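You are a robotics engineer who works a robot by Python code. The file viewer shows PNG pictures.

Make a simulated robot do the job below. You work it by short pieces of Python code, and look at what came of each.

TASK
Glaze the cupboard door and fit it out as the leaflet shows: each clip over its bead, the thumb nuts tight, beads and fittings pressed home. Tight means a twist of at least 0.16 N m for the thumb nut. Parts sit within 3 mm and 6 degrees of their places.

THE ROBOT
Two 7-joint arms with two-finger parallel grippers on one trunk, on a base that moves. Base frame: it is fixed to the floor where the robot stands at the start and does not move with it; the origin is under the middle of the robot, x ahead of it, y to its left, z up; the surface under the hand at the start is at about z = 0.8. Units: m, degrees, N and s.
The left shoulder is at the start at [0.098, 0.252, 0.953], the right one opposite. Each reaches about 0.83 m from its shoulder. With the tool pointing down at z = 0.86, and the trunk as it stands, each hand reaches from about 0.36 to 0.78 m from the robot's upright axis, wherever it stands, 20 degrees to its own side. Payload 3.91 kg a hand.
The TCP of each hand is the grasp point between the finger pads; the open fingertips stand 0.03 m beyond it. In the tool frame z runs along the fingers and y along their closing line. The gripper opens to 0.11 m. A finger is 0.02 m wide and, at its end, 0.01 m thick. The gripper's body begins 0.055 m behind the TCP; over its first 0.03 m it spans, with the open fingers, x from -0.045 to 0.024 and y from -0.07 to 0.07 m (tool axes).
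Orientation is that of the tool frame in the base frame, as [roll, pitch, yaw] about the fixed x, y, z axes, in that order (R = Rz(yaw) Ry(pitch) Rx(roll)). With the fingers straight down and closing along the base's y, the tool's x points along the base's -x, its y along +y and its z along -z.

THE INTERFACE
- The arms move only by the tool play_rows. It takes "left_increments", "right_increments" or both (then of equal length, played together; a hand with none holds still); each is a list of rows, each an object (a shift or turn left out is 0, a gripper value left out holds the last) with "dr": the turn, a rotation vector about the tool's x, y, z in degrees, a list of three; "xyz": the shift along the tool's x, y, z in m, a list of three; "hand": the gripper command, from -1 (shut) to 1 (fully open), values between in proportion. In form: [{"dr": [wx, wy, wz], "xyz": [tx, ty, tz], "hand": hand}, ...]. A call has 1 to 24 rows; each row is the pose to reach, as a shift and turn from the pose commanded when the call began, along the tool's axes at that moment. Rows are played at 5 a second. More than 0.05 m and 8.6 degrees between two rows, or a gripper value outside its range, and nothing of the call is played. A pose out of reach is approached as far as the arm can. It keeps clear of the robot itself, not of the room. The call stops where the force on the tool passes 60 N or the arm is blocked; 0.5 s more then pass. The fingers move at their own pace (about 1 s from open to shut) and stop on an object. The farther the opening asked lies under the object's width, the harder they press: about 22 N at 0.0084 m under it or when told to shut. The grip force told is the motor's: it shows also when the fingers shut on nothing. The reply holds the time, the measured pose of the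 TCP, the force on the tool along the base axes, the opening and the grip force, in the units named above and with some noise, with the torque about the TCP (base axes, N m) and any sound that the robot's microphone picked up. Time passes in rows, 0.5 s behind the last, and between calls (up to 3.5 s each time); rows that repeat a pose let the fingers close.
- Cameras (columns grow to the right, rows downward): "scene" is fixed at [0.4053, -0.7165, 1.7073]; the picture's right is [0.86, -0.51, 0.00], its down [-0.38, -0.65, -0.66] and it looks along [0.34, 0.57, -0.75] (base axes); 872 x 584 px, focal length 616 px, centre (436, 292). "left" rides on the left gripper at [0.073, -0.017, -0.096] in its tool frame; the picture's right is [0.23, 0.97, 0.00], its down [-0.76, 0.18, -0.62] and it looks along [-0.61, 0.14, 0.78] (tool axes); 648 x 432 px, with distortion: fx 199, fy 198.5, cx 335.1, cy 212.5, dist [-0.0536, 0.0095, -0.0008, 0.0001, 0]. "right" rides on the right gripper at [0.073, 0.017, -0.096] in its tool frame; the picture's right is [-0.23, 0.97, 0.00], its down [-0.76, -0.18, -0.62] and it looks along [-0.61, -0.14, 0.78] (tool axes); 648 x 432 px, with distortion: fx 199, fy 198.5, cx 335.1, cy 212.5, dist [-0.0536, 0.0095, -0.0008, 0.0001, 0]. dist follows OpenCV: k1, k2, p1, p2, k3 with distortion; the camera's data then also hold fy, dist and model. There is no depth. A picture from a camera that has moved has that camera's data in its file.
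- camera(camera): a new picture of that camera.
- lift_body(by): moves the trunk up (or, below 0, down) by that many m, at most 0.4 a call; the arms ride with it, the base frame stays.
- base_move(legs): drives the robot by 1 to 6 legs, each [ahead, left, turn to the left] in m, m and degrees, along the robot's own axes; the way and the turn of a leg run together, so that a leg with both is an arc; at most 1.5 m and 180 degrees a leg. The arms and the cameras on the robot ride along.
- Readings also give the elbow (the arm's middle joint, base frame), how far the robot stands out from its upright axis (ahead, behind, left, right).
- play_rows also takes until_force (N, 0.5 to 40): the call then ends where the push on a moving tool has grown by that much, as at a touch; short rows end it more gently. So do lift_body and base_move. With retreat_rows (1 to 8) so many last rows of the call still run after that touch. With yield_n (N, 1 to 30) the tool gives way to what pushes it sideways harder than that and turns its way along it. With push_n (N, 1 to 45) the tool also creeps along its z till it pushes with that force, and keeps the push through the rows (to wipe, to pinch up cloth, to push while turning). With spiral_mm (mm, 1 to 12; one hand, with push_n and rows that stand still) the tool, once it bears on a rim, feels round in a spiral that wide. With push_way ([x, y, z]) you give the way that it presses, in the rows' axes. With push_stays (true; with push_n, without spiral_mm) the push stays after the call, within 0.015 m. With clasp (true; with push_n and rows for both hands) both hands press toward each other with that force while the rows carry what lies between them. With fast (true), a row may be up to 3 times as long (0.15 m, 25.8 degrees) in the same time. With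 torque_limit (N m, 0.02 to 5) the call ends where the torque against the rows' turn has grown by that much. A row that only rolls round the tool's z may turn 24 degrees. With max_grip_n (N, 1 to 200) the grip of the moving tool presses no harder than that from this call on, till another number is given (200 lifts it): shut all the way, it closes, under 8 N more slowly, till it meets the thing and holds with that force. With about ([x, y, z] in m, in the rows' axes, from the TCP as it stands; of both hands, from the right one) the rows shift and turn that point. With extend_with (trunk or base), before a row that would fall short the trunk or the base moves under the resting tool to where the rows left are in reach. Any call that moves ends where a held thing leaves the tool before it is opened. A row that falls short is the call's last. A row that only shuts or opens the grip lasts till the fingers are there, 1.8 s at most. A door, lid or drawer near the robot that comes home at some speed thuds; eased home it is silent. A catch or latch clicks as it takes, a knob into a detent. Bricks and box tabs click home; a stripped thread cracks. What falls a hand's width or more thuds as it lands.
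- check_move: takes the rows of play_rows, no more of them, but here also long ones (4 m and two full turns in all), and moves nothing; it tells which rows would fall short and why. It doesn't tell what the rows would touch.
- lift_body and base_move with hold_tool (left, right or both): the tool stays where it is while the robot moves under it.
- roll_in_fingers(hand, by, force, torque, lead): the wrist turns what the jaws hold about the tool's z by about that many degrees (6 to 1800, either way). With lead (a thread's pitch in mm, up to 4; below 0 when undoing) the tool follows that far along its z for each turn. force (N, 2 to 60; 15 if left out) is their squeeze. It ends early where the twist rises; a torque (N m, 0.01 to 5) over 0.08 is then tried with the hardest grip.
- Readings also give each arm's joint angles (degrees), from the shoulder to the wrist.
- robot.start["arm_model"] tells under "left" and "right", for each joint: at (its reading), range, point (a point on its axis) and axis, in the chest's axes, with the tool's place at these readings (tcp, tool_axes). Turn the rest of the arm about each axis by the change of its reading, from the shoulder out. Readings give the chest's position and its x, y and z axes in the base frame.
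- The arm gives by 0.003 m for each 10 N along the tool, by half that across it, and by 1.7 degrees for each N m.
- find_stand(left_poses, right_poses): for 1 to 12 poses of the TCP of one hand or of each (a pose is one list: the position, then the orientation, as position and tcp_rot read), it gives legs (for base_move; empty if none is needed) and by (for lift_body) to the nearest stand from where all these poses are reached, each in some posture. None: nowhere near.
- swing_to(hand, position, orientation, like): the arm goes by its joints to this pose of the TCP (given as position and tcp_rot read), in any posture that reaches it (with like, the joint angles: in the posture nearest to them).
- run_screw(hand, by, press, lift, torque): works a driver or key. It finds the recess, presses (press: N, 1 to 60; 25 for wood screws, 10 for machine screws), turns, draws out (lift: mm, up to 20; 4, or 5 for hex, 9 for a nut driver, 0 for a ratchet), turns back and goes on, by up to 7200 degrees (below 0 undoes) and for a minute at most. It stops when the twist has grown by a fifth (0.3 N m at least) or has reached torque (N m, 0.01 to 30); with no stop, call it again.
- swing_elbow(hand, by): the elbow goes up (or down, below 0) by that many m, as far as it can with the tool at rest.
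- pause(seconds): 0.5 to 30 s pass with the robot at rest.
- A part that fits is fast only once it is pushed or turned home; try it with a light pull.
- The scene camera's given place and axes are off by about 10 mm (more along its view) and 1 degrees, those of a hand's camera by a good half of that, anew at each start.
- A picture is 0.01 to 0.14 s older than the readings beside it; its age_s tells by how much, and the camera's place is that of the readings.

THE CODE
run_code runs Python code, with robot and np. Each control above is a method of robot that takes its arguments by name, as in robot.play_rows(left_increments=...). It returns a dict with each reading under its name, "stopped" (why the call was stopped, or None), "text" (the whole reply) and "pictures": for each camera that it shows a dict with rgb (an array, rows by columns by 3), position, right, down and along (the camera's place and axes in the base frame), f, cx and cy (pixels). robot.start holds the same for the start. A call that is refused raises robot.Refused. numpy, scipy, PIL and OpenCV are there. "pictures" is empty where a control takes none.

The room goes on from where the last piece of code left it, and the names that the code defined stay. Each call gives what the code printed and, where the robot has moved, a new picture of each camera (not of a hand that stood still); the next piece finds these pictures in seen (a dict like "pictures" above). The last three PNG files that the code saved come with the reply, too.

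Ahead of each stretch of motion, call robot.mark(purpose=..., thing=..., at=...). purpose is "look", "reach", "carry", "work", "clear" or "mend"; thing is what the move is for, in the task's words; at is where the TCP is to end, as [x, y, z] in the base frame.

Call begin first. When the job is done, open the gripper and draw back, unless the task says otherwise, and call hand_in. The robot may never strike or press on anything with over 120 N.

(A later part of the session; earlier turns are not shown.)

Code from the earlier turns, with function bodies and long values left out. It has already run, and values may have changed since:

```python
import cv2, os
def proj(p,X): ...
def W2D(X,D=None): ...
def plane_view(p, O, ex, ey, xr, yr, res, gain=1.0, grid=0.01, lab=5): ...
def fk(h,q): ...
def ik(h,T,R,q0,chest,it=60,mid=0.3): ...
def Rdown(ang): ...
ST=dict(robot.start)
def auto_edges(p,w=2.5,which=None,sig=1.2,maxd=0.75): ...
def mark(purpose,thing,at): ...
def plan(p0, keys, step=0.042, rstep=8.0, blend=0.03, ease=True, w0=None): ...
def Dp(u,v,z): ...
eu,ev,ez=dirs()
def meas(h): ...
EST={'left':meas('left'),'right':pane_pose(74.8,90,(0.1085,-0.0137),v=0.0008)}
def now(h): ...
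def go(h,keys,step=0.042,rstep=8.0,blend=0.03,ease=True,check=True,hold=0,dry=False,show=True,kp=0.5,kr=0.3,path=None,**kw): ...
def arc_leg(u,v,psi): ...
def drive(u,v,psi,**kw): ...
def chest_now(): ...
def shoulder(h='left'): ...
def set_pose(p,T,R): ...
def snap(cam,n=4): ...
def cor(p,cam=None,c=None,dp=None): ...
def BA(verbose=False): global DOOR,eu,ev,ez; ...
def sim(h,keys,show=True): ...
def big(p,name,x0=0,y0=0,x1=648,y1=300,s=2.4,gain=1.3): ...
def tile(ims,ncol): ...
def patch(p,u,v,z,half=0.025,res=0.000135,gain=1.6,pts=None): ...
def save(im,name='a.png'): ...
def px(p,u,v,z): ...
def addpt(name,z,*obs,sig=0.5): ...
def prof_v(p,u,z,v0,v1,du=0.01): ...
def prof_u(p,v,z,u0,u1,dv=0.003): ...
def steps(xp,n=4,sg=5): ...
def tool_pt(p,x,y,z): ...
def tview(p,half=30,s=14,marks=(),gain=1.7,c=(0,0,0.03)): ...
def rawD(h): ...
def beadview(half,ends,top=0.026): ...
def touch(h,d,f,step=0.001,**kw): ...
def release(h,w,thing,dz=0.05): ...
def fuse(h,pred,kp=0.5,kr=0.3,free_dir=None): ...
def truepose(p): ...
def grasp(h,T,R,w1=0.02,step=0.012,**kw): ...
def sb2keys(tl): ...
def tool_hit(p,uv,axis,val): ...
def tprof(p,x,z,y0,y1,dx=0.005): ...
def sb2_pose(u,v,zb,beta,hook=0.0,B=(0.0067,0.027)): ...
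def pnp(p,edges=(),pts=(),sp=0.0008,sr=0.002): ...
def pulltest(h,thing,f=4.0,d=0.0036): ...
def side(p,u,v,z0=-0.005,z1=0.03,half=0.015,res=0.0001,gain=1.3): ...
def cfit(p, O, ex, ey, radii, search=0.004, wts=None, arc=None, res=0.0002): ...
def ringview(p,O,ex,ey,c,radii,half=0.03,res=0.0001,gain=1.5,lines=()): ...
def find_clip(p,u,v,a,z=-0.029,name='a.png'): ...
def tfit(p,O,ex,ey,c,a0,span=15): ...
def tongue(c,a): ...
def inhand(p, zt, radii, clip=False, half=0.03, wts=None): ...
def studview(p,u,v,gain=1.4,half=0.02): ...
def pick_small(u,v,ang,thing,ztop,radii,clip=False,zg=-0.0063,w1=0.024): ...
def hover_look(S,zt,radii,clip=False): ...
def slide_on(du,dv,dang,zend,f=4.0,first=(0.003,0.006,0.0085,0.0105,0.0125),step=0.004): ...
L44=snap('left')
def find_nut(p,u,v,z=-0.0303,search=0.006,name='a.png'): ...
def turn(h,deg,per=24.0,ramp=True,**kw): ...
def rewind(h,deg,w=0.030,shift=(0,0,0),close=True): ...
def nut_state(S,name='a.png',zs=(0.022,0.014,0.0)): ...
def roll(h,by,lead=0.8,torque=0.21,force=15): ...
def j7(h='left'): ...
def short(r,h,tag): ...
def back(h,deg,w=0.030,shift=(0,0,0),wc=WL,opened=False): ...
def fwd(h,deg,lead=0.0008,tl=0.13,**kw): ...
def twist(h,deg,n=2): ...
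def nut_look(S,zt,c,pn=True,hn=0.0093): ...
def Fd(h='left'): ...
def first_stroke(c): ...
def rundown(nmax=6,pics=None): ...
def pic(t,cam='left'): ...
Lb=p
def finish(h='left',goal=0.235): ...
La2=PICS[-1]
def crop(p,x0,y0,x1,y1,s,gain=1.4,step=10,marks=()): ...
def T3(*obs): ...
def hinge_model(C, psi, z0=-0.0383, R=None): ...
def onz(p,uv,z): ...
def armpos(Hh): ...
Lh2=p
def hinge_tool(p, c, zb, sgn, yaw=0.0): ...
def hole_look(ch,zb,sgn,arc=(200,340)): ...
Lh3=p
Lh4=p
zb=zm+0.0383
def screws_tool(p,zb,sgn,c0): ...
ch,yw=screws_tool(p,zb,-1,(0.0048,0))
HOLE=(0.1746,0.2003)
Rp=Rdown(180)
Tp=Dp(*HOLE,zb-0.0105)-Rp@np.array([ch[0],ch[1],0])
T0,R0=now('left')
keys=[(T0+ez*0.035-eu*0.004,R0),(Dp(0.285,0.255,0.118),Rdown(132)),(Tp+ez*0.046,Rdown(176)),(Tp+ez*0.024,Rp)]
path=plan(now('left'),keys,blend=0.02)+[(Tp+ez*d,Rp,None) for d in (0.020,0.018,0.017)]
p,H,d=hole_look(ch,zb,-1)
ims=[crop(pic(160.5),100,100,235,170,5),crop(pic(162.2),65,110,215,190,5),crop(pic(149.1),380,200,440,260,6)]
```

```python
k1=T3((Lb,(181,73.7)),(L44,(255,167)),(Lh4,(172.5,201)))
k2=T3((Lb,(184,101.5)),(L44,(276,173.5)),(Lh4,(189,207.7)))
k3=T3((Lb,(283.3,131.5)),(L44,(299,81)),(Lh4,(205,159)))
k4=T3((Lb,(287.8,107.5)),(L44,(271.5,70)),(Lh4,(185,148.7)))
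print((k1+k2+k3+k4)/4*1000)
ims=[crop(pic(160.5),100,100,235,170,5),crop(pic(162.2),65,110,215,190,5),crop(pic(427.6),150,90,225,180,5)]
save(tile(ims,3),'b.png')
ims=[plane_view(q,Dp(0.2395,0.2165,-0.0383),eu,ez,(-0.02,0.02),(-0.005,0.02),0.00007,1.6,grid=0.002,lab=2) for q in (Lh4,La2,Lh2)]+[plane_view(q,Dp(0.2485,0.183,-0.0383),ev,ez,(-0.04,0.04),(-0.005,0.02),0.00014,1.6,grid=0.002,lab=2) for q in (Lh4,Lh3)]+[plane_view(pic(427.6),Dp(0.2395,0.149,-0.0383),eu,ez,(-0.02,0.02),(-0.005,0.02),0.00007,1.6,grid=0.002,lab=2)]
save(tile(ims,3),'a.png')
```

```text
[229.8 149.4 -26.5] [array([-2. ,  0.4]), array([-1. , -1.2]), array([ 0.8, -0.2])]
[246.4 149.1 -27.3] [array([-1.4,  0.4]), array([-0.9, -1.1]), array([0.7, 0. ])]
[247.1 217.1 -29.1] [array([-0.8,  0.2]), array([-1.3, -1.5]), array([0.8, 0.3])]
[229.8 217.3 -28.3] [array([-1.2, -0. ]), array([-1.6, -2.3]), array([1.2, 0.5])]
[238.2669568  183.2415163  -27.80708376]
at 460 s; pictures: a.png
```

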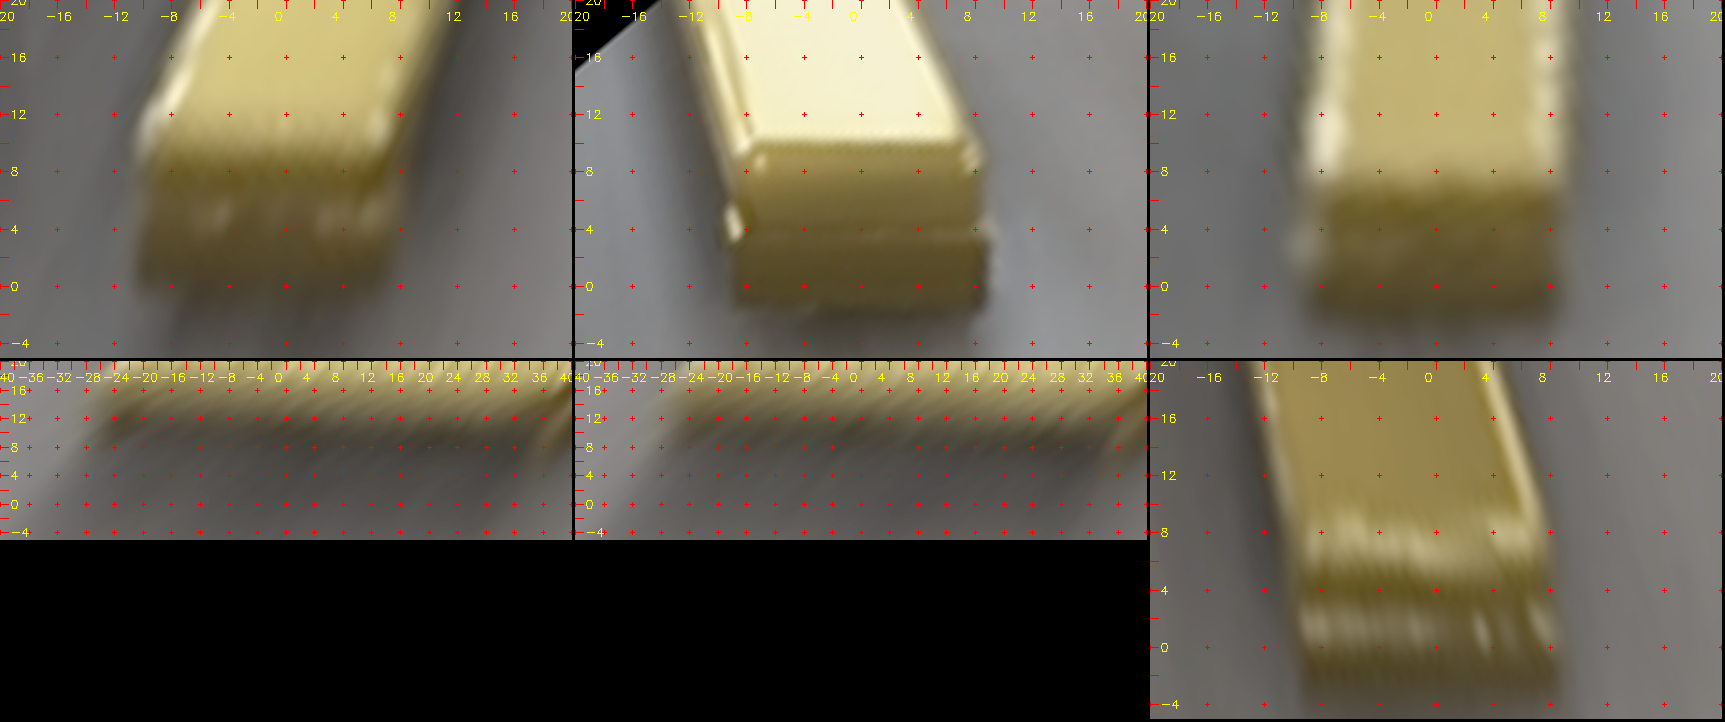

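```python
ims=[crop(pic(160.5),100,100,235,170,6,gain=1.8),crop(pic(162.2),65,110,215,190,6,gain=1.8),crop(pic(149.1),380,200,440,260,8,gain=1.8),crop(pic(150.7),380,220,445,280,8,gain=1.8)]
save(tile(ims,2),'b.png')
ims=[crop(pic(273.7),445,240,510,280,9,gain=1.8),crop(pic(276.1),450,255,515,295,9,gain=1.8),crop(pic(456.5),270,165,335,205,9,gain=1.8),crop(pic(391.6),500,215,565,255,9,gain=1.8),crop(pic(258.0),555,160,648,225,6,gain=1.8),crop(pic(240.4),0,90,75,145,8,gain=1.8)]
save(tile(ims,3),'a.png')
```

```text
at 460 s; pictures: b.png, a.png
```

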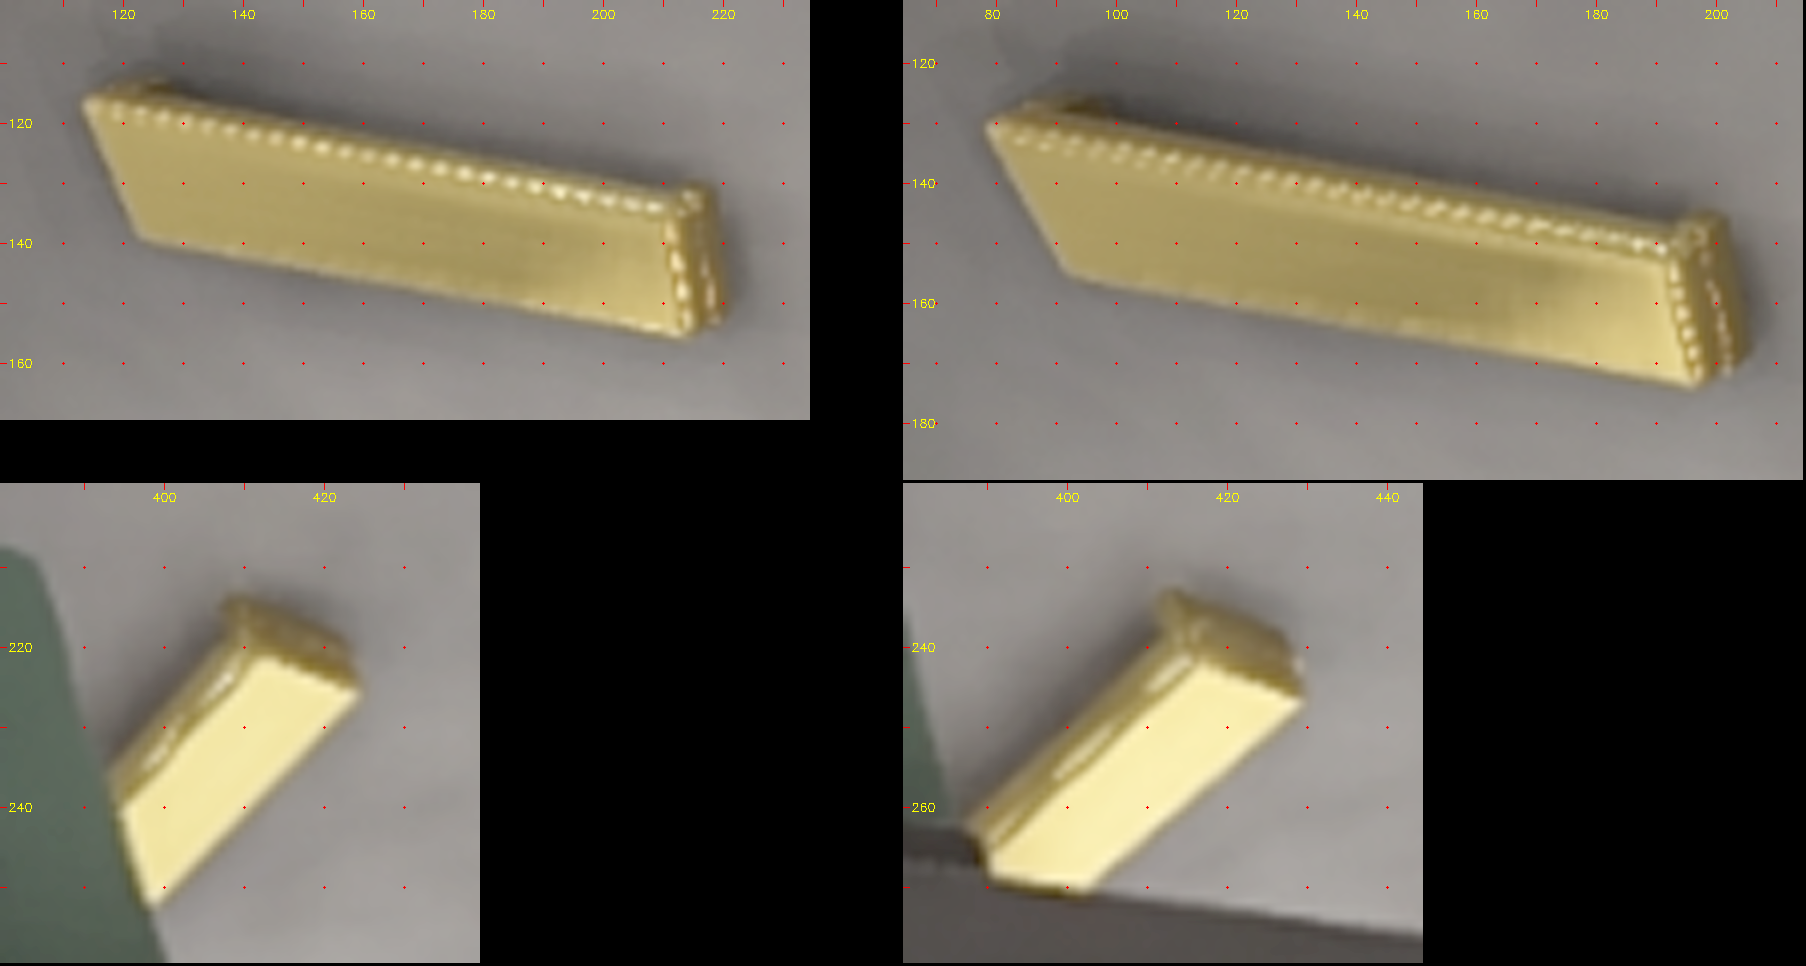

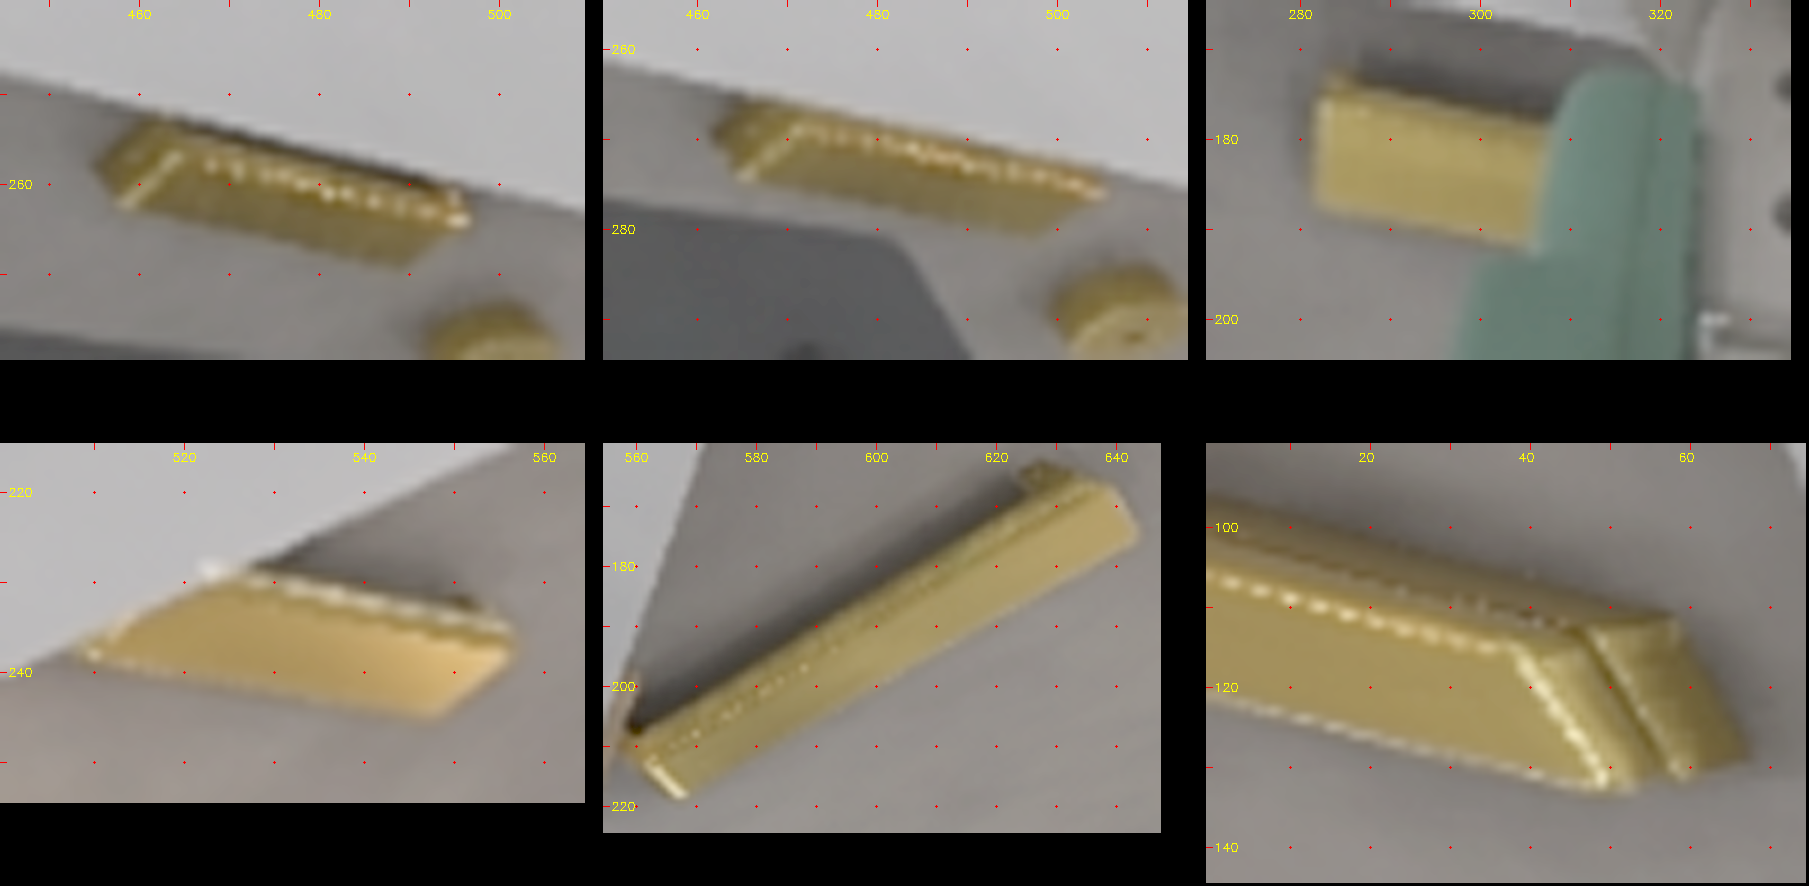

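```python
A_,B_=pic(160.5),pic(162.2)
cs=[(onz(A_,a,-0.0285)+onz(B_,b,-0.0285))/2 for a,b in (((113,116.5),(78,130)),((122.3,139.3),(91.5,155.5)),((213.8,155.8),(197.5,174)),((211.3,133.7),(193,150)))]
print((np.array(cs)*1000).round(1)); C1=np.mean(cs,0)[:2]; d=(cs[2]+cs[3]-cs[0]-cs[1])[:2]/2; a1=np.degrees(np.arctan2(d[1],d[0])); print(C1*1000,a1,np.linalg.norm(d))
for t in (149.1,160.5,258.0,391.6,459.2,434.0,264.7):
    try: print(t,(W2D(cor(pic(t))['position'])*1000).round(0))
    except Exception as e_: print(t,e_)
def capside(q,C,ang,s):
    a=np.radians(ang); t=np.array([np.cos(a),np.sin(a)]); n=np.array([-t[1],t[0]])*s; o=np.array(C)+n*0.0088
    return plane_view(q,Dp(*o,-0.0383),eu*t[0]+ev*t[1],ez,(-0.045,0.045),(-0.008,0.022),0.00011,1.8,grid=0.005,lab=2)
ims=[]
for C,ang,ts in ((C1,a1,(258.0,391.6,389.5,435.2,434.0,245.9,240.4,262.7,244.4)),((0.2385,0.183),90,(273.7,456.5,453.5,311.4))):
    a=np.radians(ang); n=np.array([-np.sin(a),np.cos(a)])
    for t in ts:
        try: q=pic(t)
        except IndexError: q=pic(t,'scene')
        s=np.sign((W2D(cor(q)['position'])[:2]-C)@n); im=capside(q,C,ang,s); cv2.putText(im,'%s side %+d'%(t,s),(300,50),0,0.7,(0,255,255),2); ims.append(im)
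save(tile(ims[:12],2)[:1700],'a.png')
```

```text
[[ 18.9 323.1 -28.5]
 [ 32.7 332.3 -28.5]
 [ -7.3 387.9 -28.5]
 [-21.7 378.3 -28.5]]
[  5.65468927 355.37949057] 126.03179319202147 0.06848714209280883
149.1 [-166.  378.  117.]
160.5 [-117.  406.  117.]
258.0 [-202.  130.  142.]
391.6 [ 79.  42. 145.]
459.2 [103. 182. 169.]
434.0 [252. 443. 142.]
264.7 [-167.  173.  213.]
at 460 s; pictures: a.png
```

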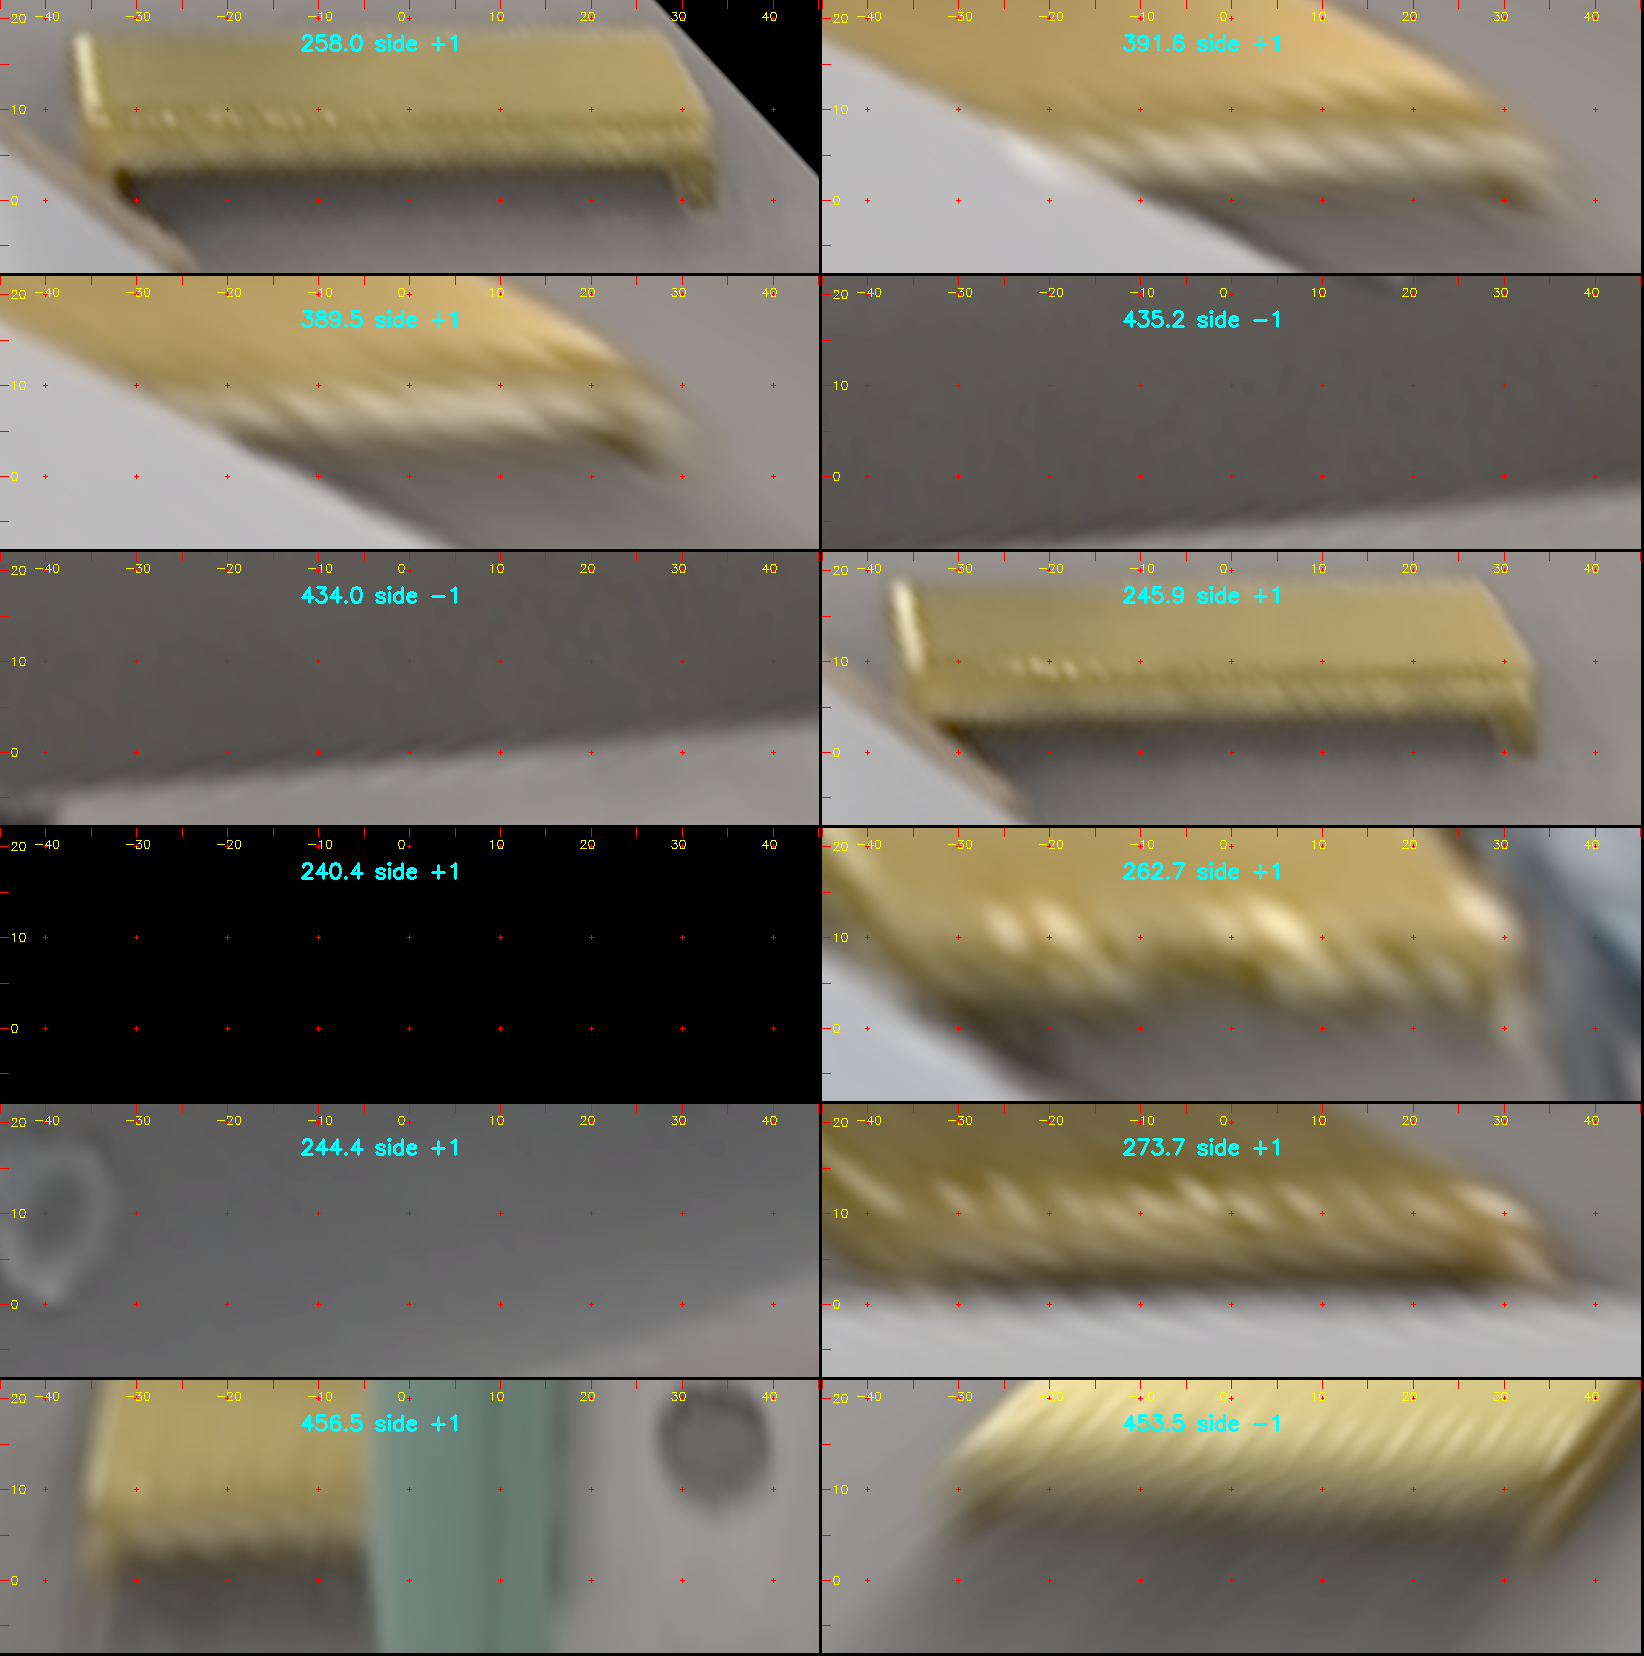

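```python
ps=snap('scene'); T,R=now('left')
tp=lambda x,y,z: T+R@np.array([x,y,z])
body=[np.array([tp(x,y,z) for x,y in ((-.045,-.053),(.024,-.053),(.024,.053),(-.045,.053),(-.045,-.053))]) for z in (-0.055,-0.085)]
cam=[tp(0.073,-0.017,-0.096),tp(0.073,-0.017,-0.076),np.array([tp(0.073+x,-0.017+y,-0.096) for x,y in ((-.015,-.015),(.015,-.015),(.015,.015),(-.015,.015),(-.015,-.015))])]
save(crop(ps,420,90,540,235,8,gain=1.7,marks=body+cam+hinge_model((0.1748,0.2003),0,z0=-0.0115)))
```

```text
at 460 s; pictures: a.png
```

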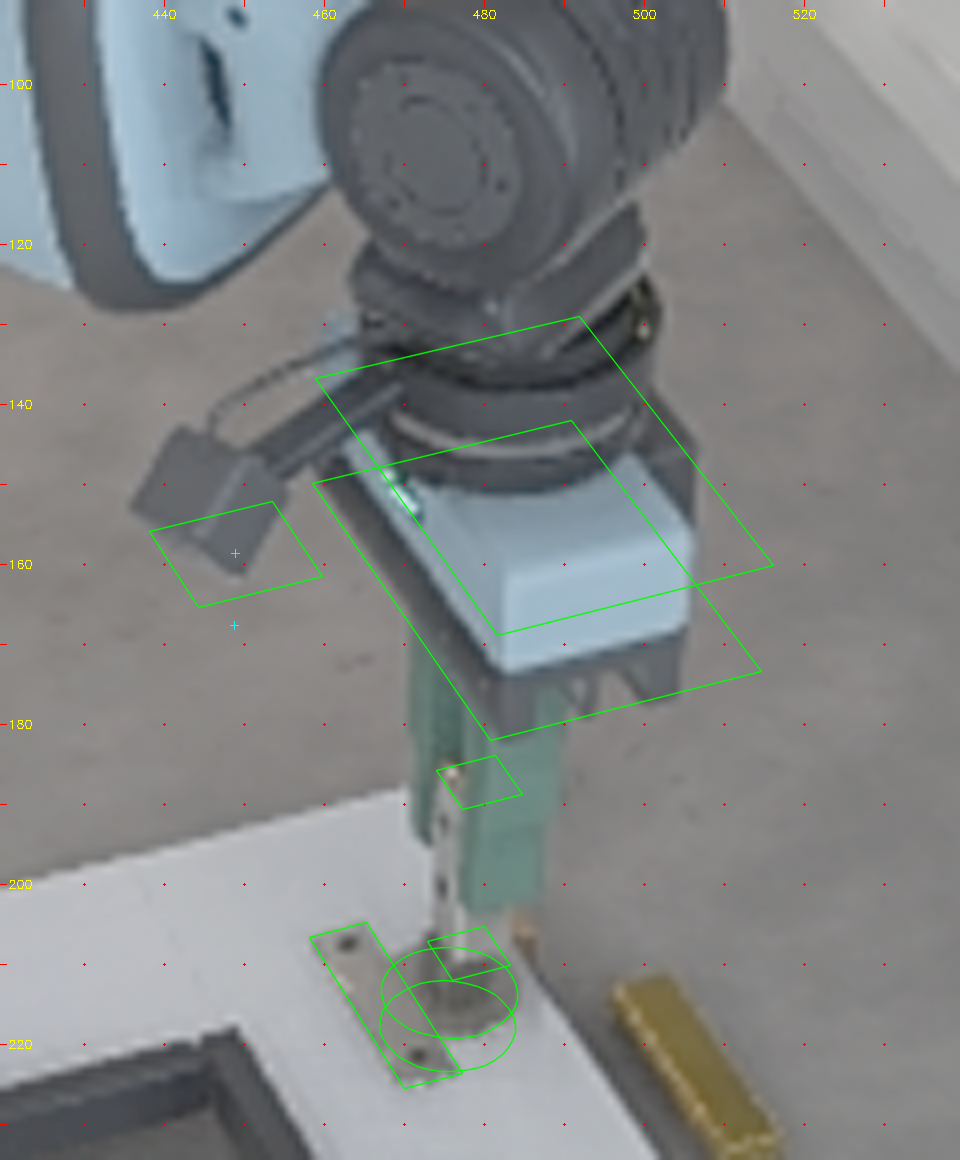

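```python
C2=np.array([0.2385,0.1832]); release('left',0.034,'hinge')
T0,R0=now('left'); Rg=Rdown(180)
mark('reach','hinge cap',Dp(*C2,-0.0063))
keys=[(T0+eu*0.03,R0,0.06),(Dp(*C2,0.055),Rg,0.084),(Dp(*C2,0.016),Rg,0.084)]
r=go('left',keys,blend=0.012,step=0.025)
p=snap('left'); Lc2=p
def rect_fit(p,O,ex,ey,hl,hw,search=0.004,arange=4.0,res=0.0002,ends=True):
    # long axis along ex; returns centre offsets and angle (deg, ex toward ey)
    q=cor(p); Hx=hl+search+0.005; Hy=hw+search+0.006+hl*np.radians(arange); xs=np.arange(-Hx,Hx,res); ys=np.arange(-Hy,Hy,res); X,Y=np.meshgrid(xs,ys)
    uv=proj(q,O+X[...,None]*ex+Y[...,None]*ey).astype(np.float32); src=p['f32'] if 'f32' in p else p['rgb'].astype(np.float32)
    im=cv2.remap(src,uv[...,0],uv[...,1],cv2.INTER_CUBIC); g=(im[...,0]+im[...,1])/2-im[...,2]; g=g/(im.sum(-1)/3+20); g=cv2.GaussianBlur(g,(0,0),1.0)
    gx=cv2.Sobel(g,cv2.CV_32F,1,0); gy=cv2.Sobel(g,cv2.CV_32F,0,1); best=None; tt=np.linspace(-0.85,0.85,25)
    def samp(G,x,y): return cv2.remap(G,((x+Hx)/res).astype(np.float32),((y+Hy)/res).astype(np.float32),cv2.INTER_LINEAR)
    cs=np.arange(-search,search+1e-9,0.0001)
    for a in np.arange(-arange,arange+1e-6,0.2):
        ta=np.tan(np.radians(a)); x=np.broadcast_to(tt*hl,(len(cs),25)); y=cs[:,None]+x*ta
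        S=samp(gy,x,y-hw).mean(1)-samp(gy,x,y+hw).mean(1); i=np.argmax(S)
        if best is None or S[i]>best[0]: best=(S[i],a,cs[i])
    _,a,cy=best; cx=0.0
    if ends:
        y=np.broadcast_to(cy+tt*hw,(len(cs),25)); ta=np.tan(np.radians(a))
        S=samp(gx,cs[:,None]-hl+0*y,y-hl*ta).mean(1)-samp(gx,cs[:,None]+hl+0*y,y+hl*ta).mean(1); cx=cs[np.argmax(S)]
    return np.array([cx,cy+cx*np.tan(np.radians(a))]),float(a)
def rect_view(p,O,ex,ey,c,a,hl,hw,mx=0.014,my=0.022,res=0.0001,gain=1.4):
    im=plane_view(p,O,ex,ey,(-hl-mx,hl+mx),(-my,my),res,gain,grid=0.005,lab=2); ca,sa=np.cos(np.radians(a)),np.sin(np.radians(a))
    pts=[(x,y) for x in np.linspace(-hl,hl,23) for y in (-hw,hw)]+[(x,y) for x in (-hl,hl) for y in np.linspace(-hw,hw,7)]
    for x,y in pts: cv2.circle(im,(int(round((c[0]+ca*x-sa*y+hl+mx)/res)),int(round((my-c[1]-sa*x-ca*y)/res))),1,(0,255,0),-1)
    return im
O=Dp(*C2,-0.031); cc,a=rect_fit(p,O,-ev,eu,0.0342,0.009); print(cc*1000,a); save(rect_view(p,O,-ev,eu,cc,a,0.0342,0.009))
```

```text
time: 460.9; mean force: [0.32, 0.25, -0.4]; opening: 0.0335; gripper_force: 0.1; joint angles: [-36.5, 79.1, 78.1, 102.0, 88.1, -99.8, 56.4]; left roll: [220.0, -110.0] | F [-0.5  0.4  0. ] M [-0.02 -0.02 -0.01] | D [178.7 200.9  73.3] ang 179.9 z [-0.    -0.002 -1.   ]
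time: 462.4; opening: 0.0839; gripper_force: 0.1; joint angles: [-40.0, 88.0, 68.7, 86.0, 89.9, -86.7, 49.2]; left roll: [220.0, -120.0] | F [-0.5 -1.3  0.1] M [ 0.03  0.02 -0.01] | D [237.4 184.1  16.3] ang -180.0 z [-0.005 -0.002 -1.   ]
   meas-pred mm [-0.3  0.7 -0.2] deg [-0.14  0.3   0.04] EST [238.3 183.5  15.9]
[-1.   0.2] 3.552713678800501e-15
at 462 s; pictures: scene, left, a.png
```

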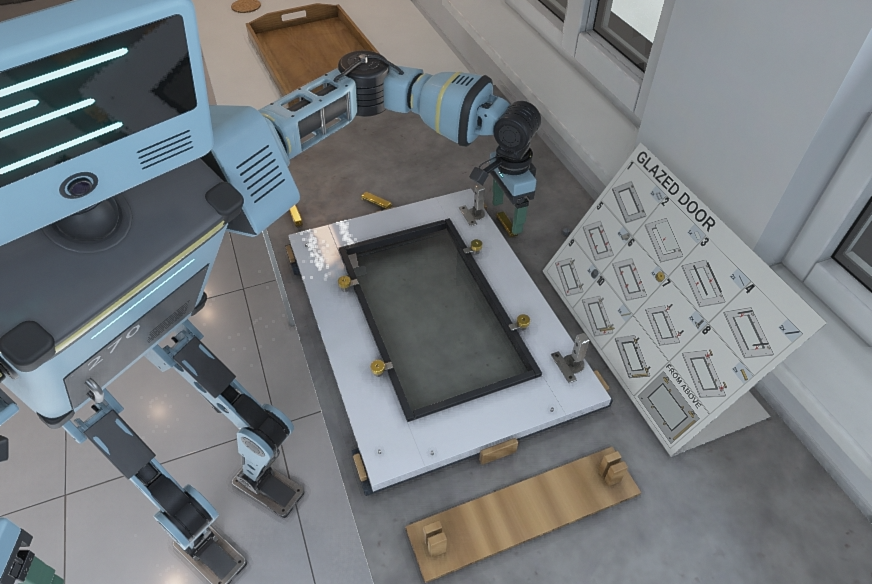

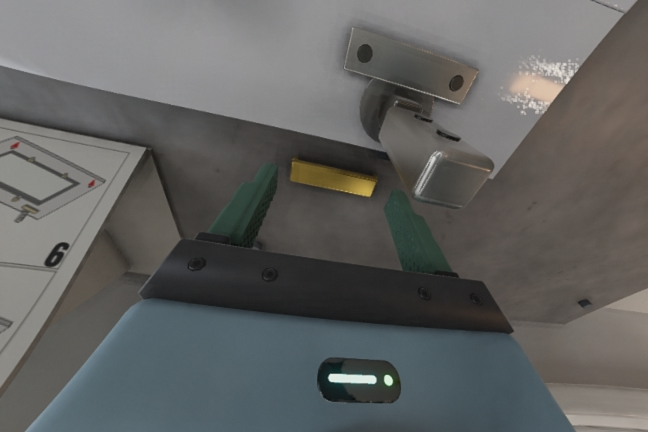

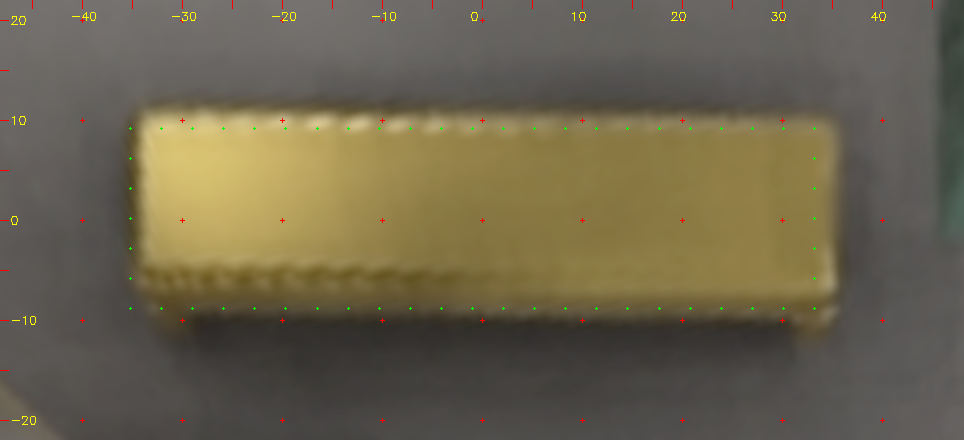

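```python
r=grasp('left',Dp(0.2391,0.1827,-0.006),Rdown(179.4),w1=0.076,step=0.010)
p=snap('left'); Lc3=p
zm=(W2D(now('left')[0])[2]+W2D(meas('left')[0])[2])/2; zb=zm+0.0383
def cap_hand(p,zb):
    T,R=p['tcp']; O=T+R[:,2]*(zb-0.0068); cc,a=rect_fit(p,O,-R[:,1],-R[:,0],0.030,0.0103,ends=False)
    print('cap in hand x %.2f angle %.1f'%(-cc[1]*1000,a)); return np.array([-cc[1],0.0002]),a,rect_view(p,O,-R[:,1],-R[:,0],cc,a,0.034,0.0103)
cp,ap,im=cap_hand(p,zb); print(zb); save(im)
```

```text
time: 464.3; opening: 0.0694; gripper_force: 21.8; joint angles: [-41.3, 88.6, 66.2, 85.5, 90.2, -82.5, 48.8]; left roll: [220.0, -120.0] | F [1.2 0.2 1. ] M [-0.    0.01  0.01] | D [238.1 182.3  -4.5] ang 179.6 z [ 0.003 -0.004 -1.   ]
   meas-pred mm [-0.8 -0.4  0.9] deg [-0.25 -0.12  0.23] EST [238.7 182.5  -5.5]
cap in hand x 0.10 angle 0.0
0.0330249121820424
at 464 s; pictures: scene, left, a.png
```

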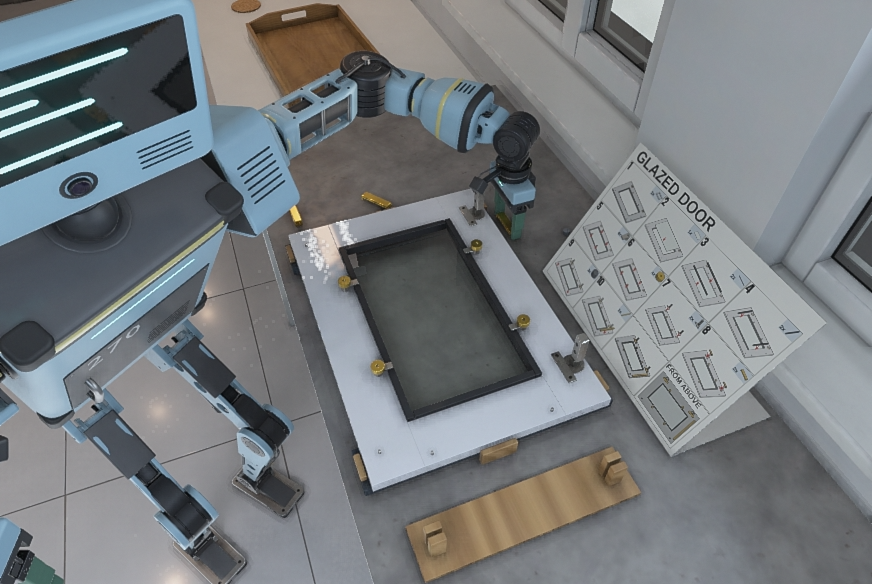

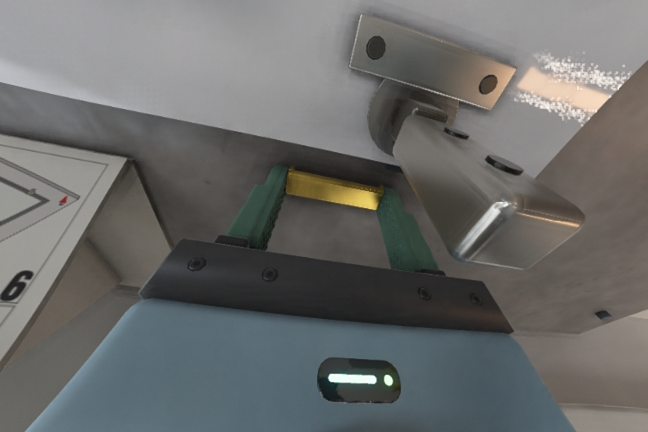

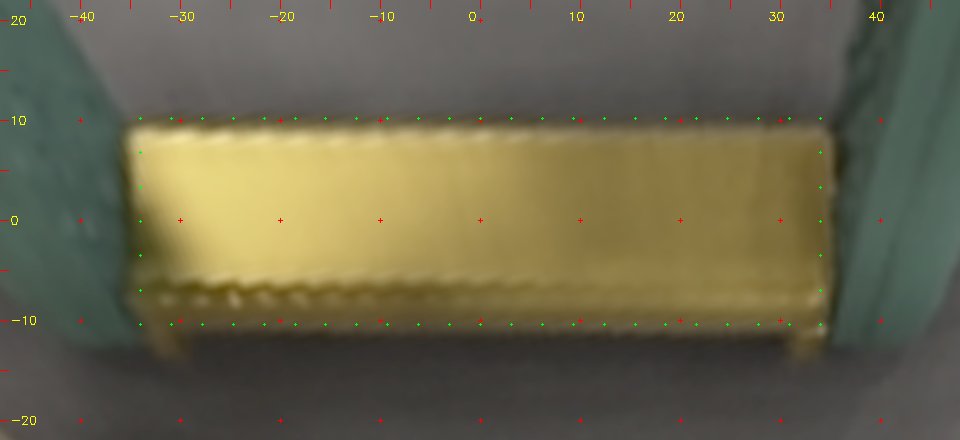

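```python
CH=chest_now()
def sol(T,R,q0):
    q,e,P=ik('left',T,R,np.radians(q0),CH,it=40,mid=0.0); return q,e,W2D(P[3])
def jpath(qa,qb,n=8):
    out=[]
    for f in np.linspace(0,1,n+1):
        t,Rr,P,A=fk('left',qa+(qb-qa)*f); w=CH[0]+CH[1]@t; zz=(CH[1]@Rr)[:,2]; out.append(np.r_[W2D(w)*1000,np.degrees(np.arccos(-zz[2]))])
    return np.array(out).round(0)
qa,e,el=sol(Dp(0.156,0.2,0.11),Rdown(180),[-36,79,78,102,88,-100,56]); print(np.degrees(qa).round(),e,el)
for like in ([115,120,-90,120,90,-85,40],[90,120,-70,120,100,-75,40],[60,120,-50,120,110,-65,40]):
    qb,e,el=sol(Dp(*C1,0.06),Rdown(216),like); print(np.degrees(qb).round(),e,el); print(jpath(qa,qb).T)
print('now')
qa,e,el=sol(Dp(0.2387,0.1825,0.09),Rdown(180),ST['left_joint angles']); print(np.degrees(qa).round(),e,el)
for like in ([100,90,-70,95,90,-95,50],):
    qb,e,el=sol(Dp(0.2,0.07,0.1),Rdown(180),like); print(np.degrees(qb).round(),e,el); print(jpath(qa,qb).T)
```

```text
[ -34.   78.   83.  107.   90. -107.   60.] 2.1390059489590342e-16 [-0.01664949  0.43915445  0.20923342]
[116. 144. -85. 134.  95. -88.  81.] 7.795729564941787e-17 [-0.23219343  0.55187712  0.25691671]
[[156. 137. 121. 115. 118. 117.  99.  61.   6.]
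 [200. 130.  94.  95. 132. 198. 276. 339. 355.]
 [110. 112. 128. 150. 171. 185. 176. 133.  60.]
 [  0.   2.   8.  16.  23.  26.  24.  15.   0.]]
[ 92. 147. -81. 134. 103. -67.  78.] 2.1562471553216545e-16 [-0.22632947  0.52299121  0.3654088 ]
[[156. 134. 111. 100. 100. 103.  94.  61.   6.]
 [200. 124.  82.  77. 107. 165. 241. 313. 355.]
 [110.  99.  98. 103. 111. 120. 122. 104.  60.]
 [  0.   1.   4.  10.  16.  19.  18.  12.   0.]]
[ 88. 147. -81. 134. 104. -64.  77.] 5.88301957683456e-09 [-0.2239156   0.51586241  0.379508  ]
[[156. 133. 110.  97.  97. 100.  91.  60.   6.]
 [200. 123.  80.  75. 105. 162. 237. 310. 355.]
 [110.  97.  94.  96. 102. 111. 114. 100.  60.]
 [  0.   0.   4.   9.  15.  18.  18.  12.   0.]]
now
[-33.  89.  75.  85.  89. -99.  49.] 3.282757457573464e-16 [0.01783217 0.39245669 0.23129336]
[ 108.   78.  -63.   90.   87. -103.   65.] 3.401813213275057e-16 [0.04720223 0.32878796 0.21975642]
[[239. 235. 230. 225. 218. 212. 207. 202. 200.]
 [183. 187. 184. 174. 157. 135. 110.  88.  70.]
 [ 90.  85.  77.  70.  64.  63.  69.  81. 100.]
 [  0.   1.   2.   4.   5.   5.   5.   3.   0.]]
at 464 s; pictures: none, as the robot has not moved
```

```python
cp=np.array([0.0009,0.0]); FL=(0.1565,-0.1998); Rp=Rdown(180); Tp=Dp(*FL,zb)-Rp@np.array([cp[0],cp[1],0])
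mark('carry','hinge cap',Tp)
T0,R0=now('left')
keys=[(T0+ez*0.055+eu*0.002,R0),(Dp(0.222,0.10,0.082),Rp),(Dp(0.140,-0.07,0.085),Rp),(Tp+ez*0.043-eu*0.016+ev*0.01,Rp),(Tp+ez*0.021-eu*0.001,Rp)]
path=plan(now('left'),keys,blend=0.015)+[(Tp+ez*d,Rp,None) for d in (0.0165,0.0142,0.013)]
print(np.array([W2D(s[0]) for s in path]).round(3).T)
r=go('left',[],path=path)
def cap_look(cp,zb):
    p=snap('left'); Tt,Rt=p['tcp']
    try:
        e=auto_edges(p,w=3.5,which=['AB','BC','CD','DA']); Tt,Rt=pnp(p,e)
    except Exception as ex_: print('pnp failed',ex_)
    p['tcp']=(Tt,Rt); H=W2D(Tt+Rt@np.array([cp[0],cp[1],zb])); print('cap bottom',(H*1000).round(1))
    ex=-Rt[:,1]; ex=np.array([ex[0],ex[1],0]); ex/=np.linalg.norm(ex); ey=np.cross(ez,ex)
    print('picture right =',np.round([ex@eu,ex@ev],3),'up =',np.round([ey@eu,ey@ev],3))
    _,_,im=cap_hand(p,zb); O=Dp(H[0],H[1],0.002)
    im2=rect_view(p,O,ex,ey,(0,0),0,0.031,0.008,mx=0.017,my=0.024,gain=1.5)
    for sx in (-0.023,0.023):
        cc,s=cfit(p,O+ex*sx,ex,ey,(0.0031,),search=0.003,arc=(190,350)); print('screw',cc*1000,round(s,2))
    save(tile([im,im2],1)); return p,H
p,H=cap_look(cp,zb); print('by door edges: du %.1f dv %.1f'%((FL[0]-H[0])*1000,(FL[1]-H[1])*1000))
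```

```text
[[ 0.24   0.239  0.23   0.221  0.205  0.187  0.17   0.152  0.14   0.141  0.141  0.148  0.156  0.157  0.157  0.157]
 [ 0.183  0.173  0.137  0.101  0.064  0.028 -0.008 -0.044 -0.082 -0.122 -0.162 -0.194 -0.2   -0.2   -0.2   -0.2  ]
 [ 0.019  0.052  0.067  0.08   0.083  0.083  0.084  0.085  0.084  0.081  0.078  0.066  0.054  0.05   0.047  0.046]]
time: 467.8; opening: 0.0694; gripper_force: 21.6; joint angles: [-50.0, 144.7, 73.6, 53.8, 102.2, -84.5, 71.9]; left roll: [240.0, -100.0] | F [-0.4 -0.5  0.4] M [ 0.01  0.   -0.02] | D [ 156.8 -198.3   46.2] ang -180.0 z [-0.     0.003 -1.   ]
   meas-pred mm [-1.   0.8 -0.5] deg [0.15 0.04 0.02] EST [ 156.9 -199.4   45.8]
left CD 26 off 0.34 
left DA 11 off 1.72 
pnp: TCP [ 157.  -200.3   46.2] was [ 156.9 -199.4   45.8] rot [-0.03 -0.   -0.03] rms 0.12
cap bottom [ 156.1 -200.3   13.1]
picture right = [-0. -1.] up = [ 1. -0.]
cap in hand x 1.70 angle 0.0
screw [-0.1  1.9] 1.99
screw [-0.5  0.5] 1.98
by door edges: du 0.4 dv 0.5
at 468 s; pictures: scene, left, a.png
```

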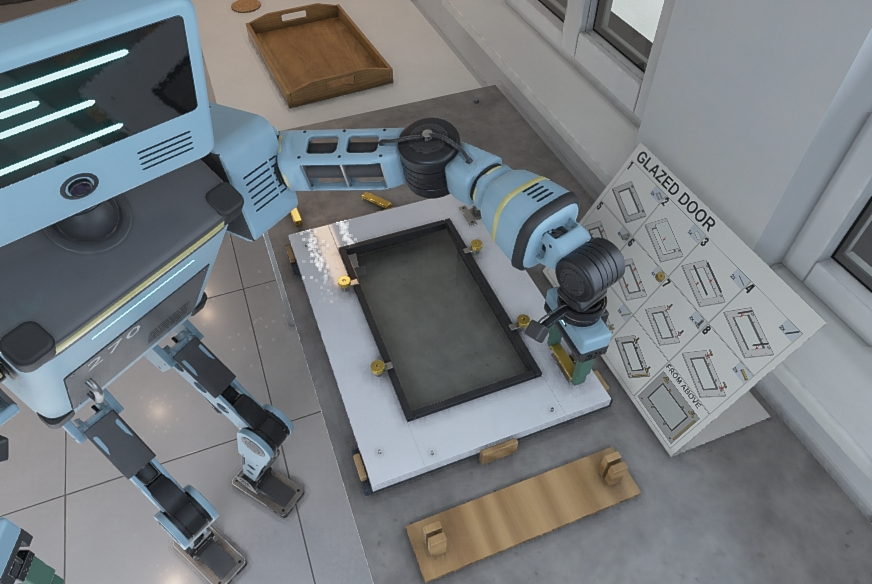

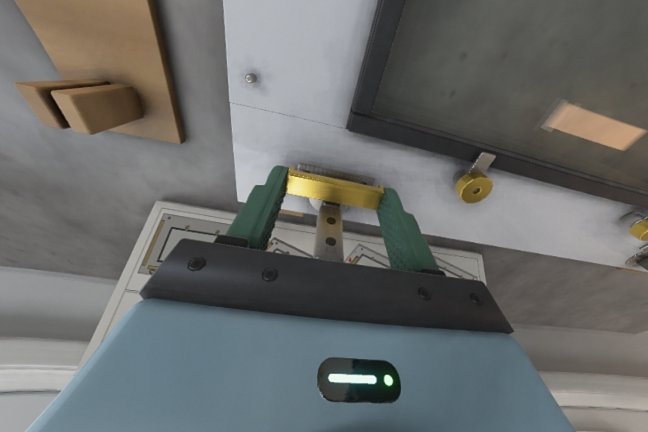

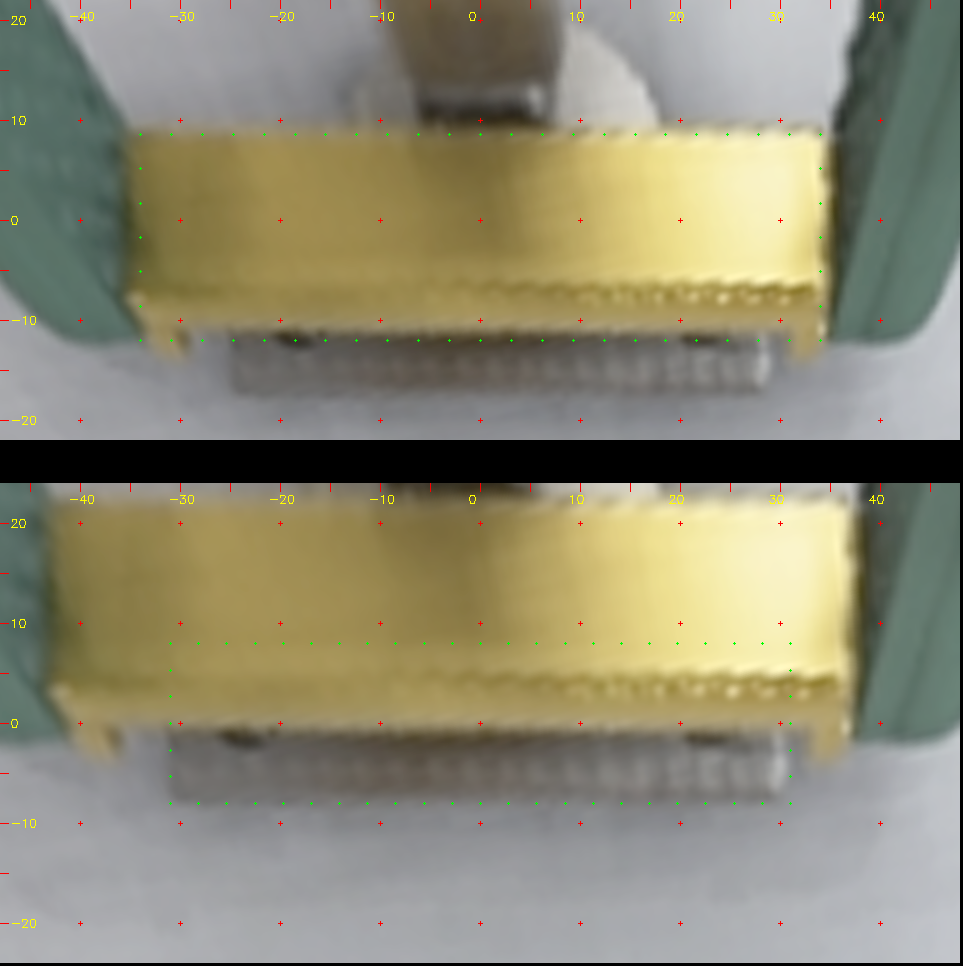

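```python
EST['left']=p['tcp']
r=slide_on(0.0006,0.0003,0.0,zb-0.006,f=7,first=(0.003,0.006,0.0085,0.0105),step=0.002)
p,H=cap_look(cp,zb); print('by door edges: du %.1f dv %.1f'%((FL[0]-H[0])*1000,(FL[1]-H[1])*1000))
```

```text
time: 469.9; opening: 0.0694; gripper_force: 21.9; joint angles: [-51.0, 144.5, 73.2, 54.0, 102.1, -82.9, 72.0]; left roll: [240.0, -100.0]; heard: snap; stopped in row 8 (left hand): the force on the tool changed by as much as was asked; the commanded pose now lies on the row's line, as far along as the tool got | F [-2.4  1.9  2.4] M [-0.06 -0.03  0.  ] | D [ 157.7 -198.    34.5] ang -179.9 z [ 0.002 -0.003 -1.   ]
   meas-pred mm [-0.1  1.2 -0.1] deg [-0.23 -0.08  0.1 ] EST [ 157.6 -200.    34.4]
(array([ 157.2, -199.7,   34.2]), array([ 157.7, -198. ,   34.5]))
left CD 26 off -0.67 
left DA 10 off -0.05 
pnp: TCP [ 157.3 -200.    34.1] was [ 157.6 -200.    34.4] rot [-0.05  0.02  0.04] rms 0.17
cap bottom [ 156.4 -200.     1.1]
picture right = [ 0. -1.] up = [1. 0.]
cap in hand x 0.30 angle 0.0
screw [ 2.1 -3. ] 0.97
screw [2.  0.8] 2.01
by door edges: du 0.1 dv 0.2
at 470 s; pictures: scene, left, a.png
```

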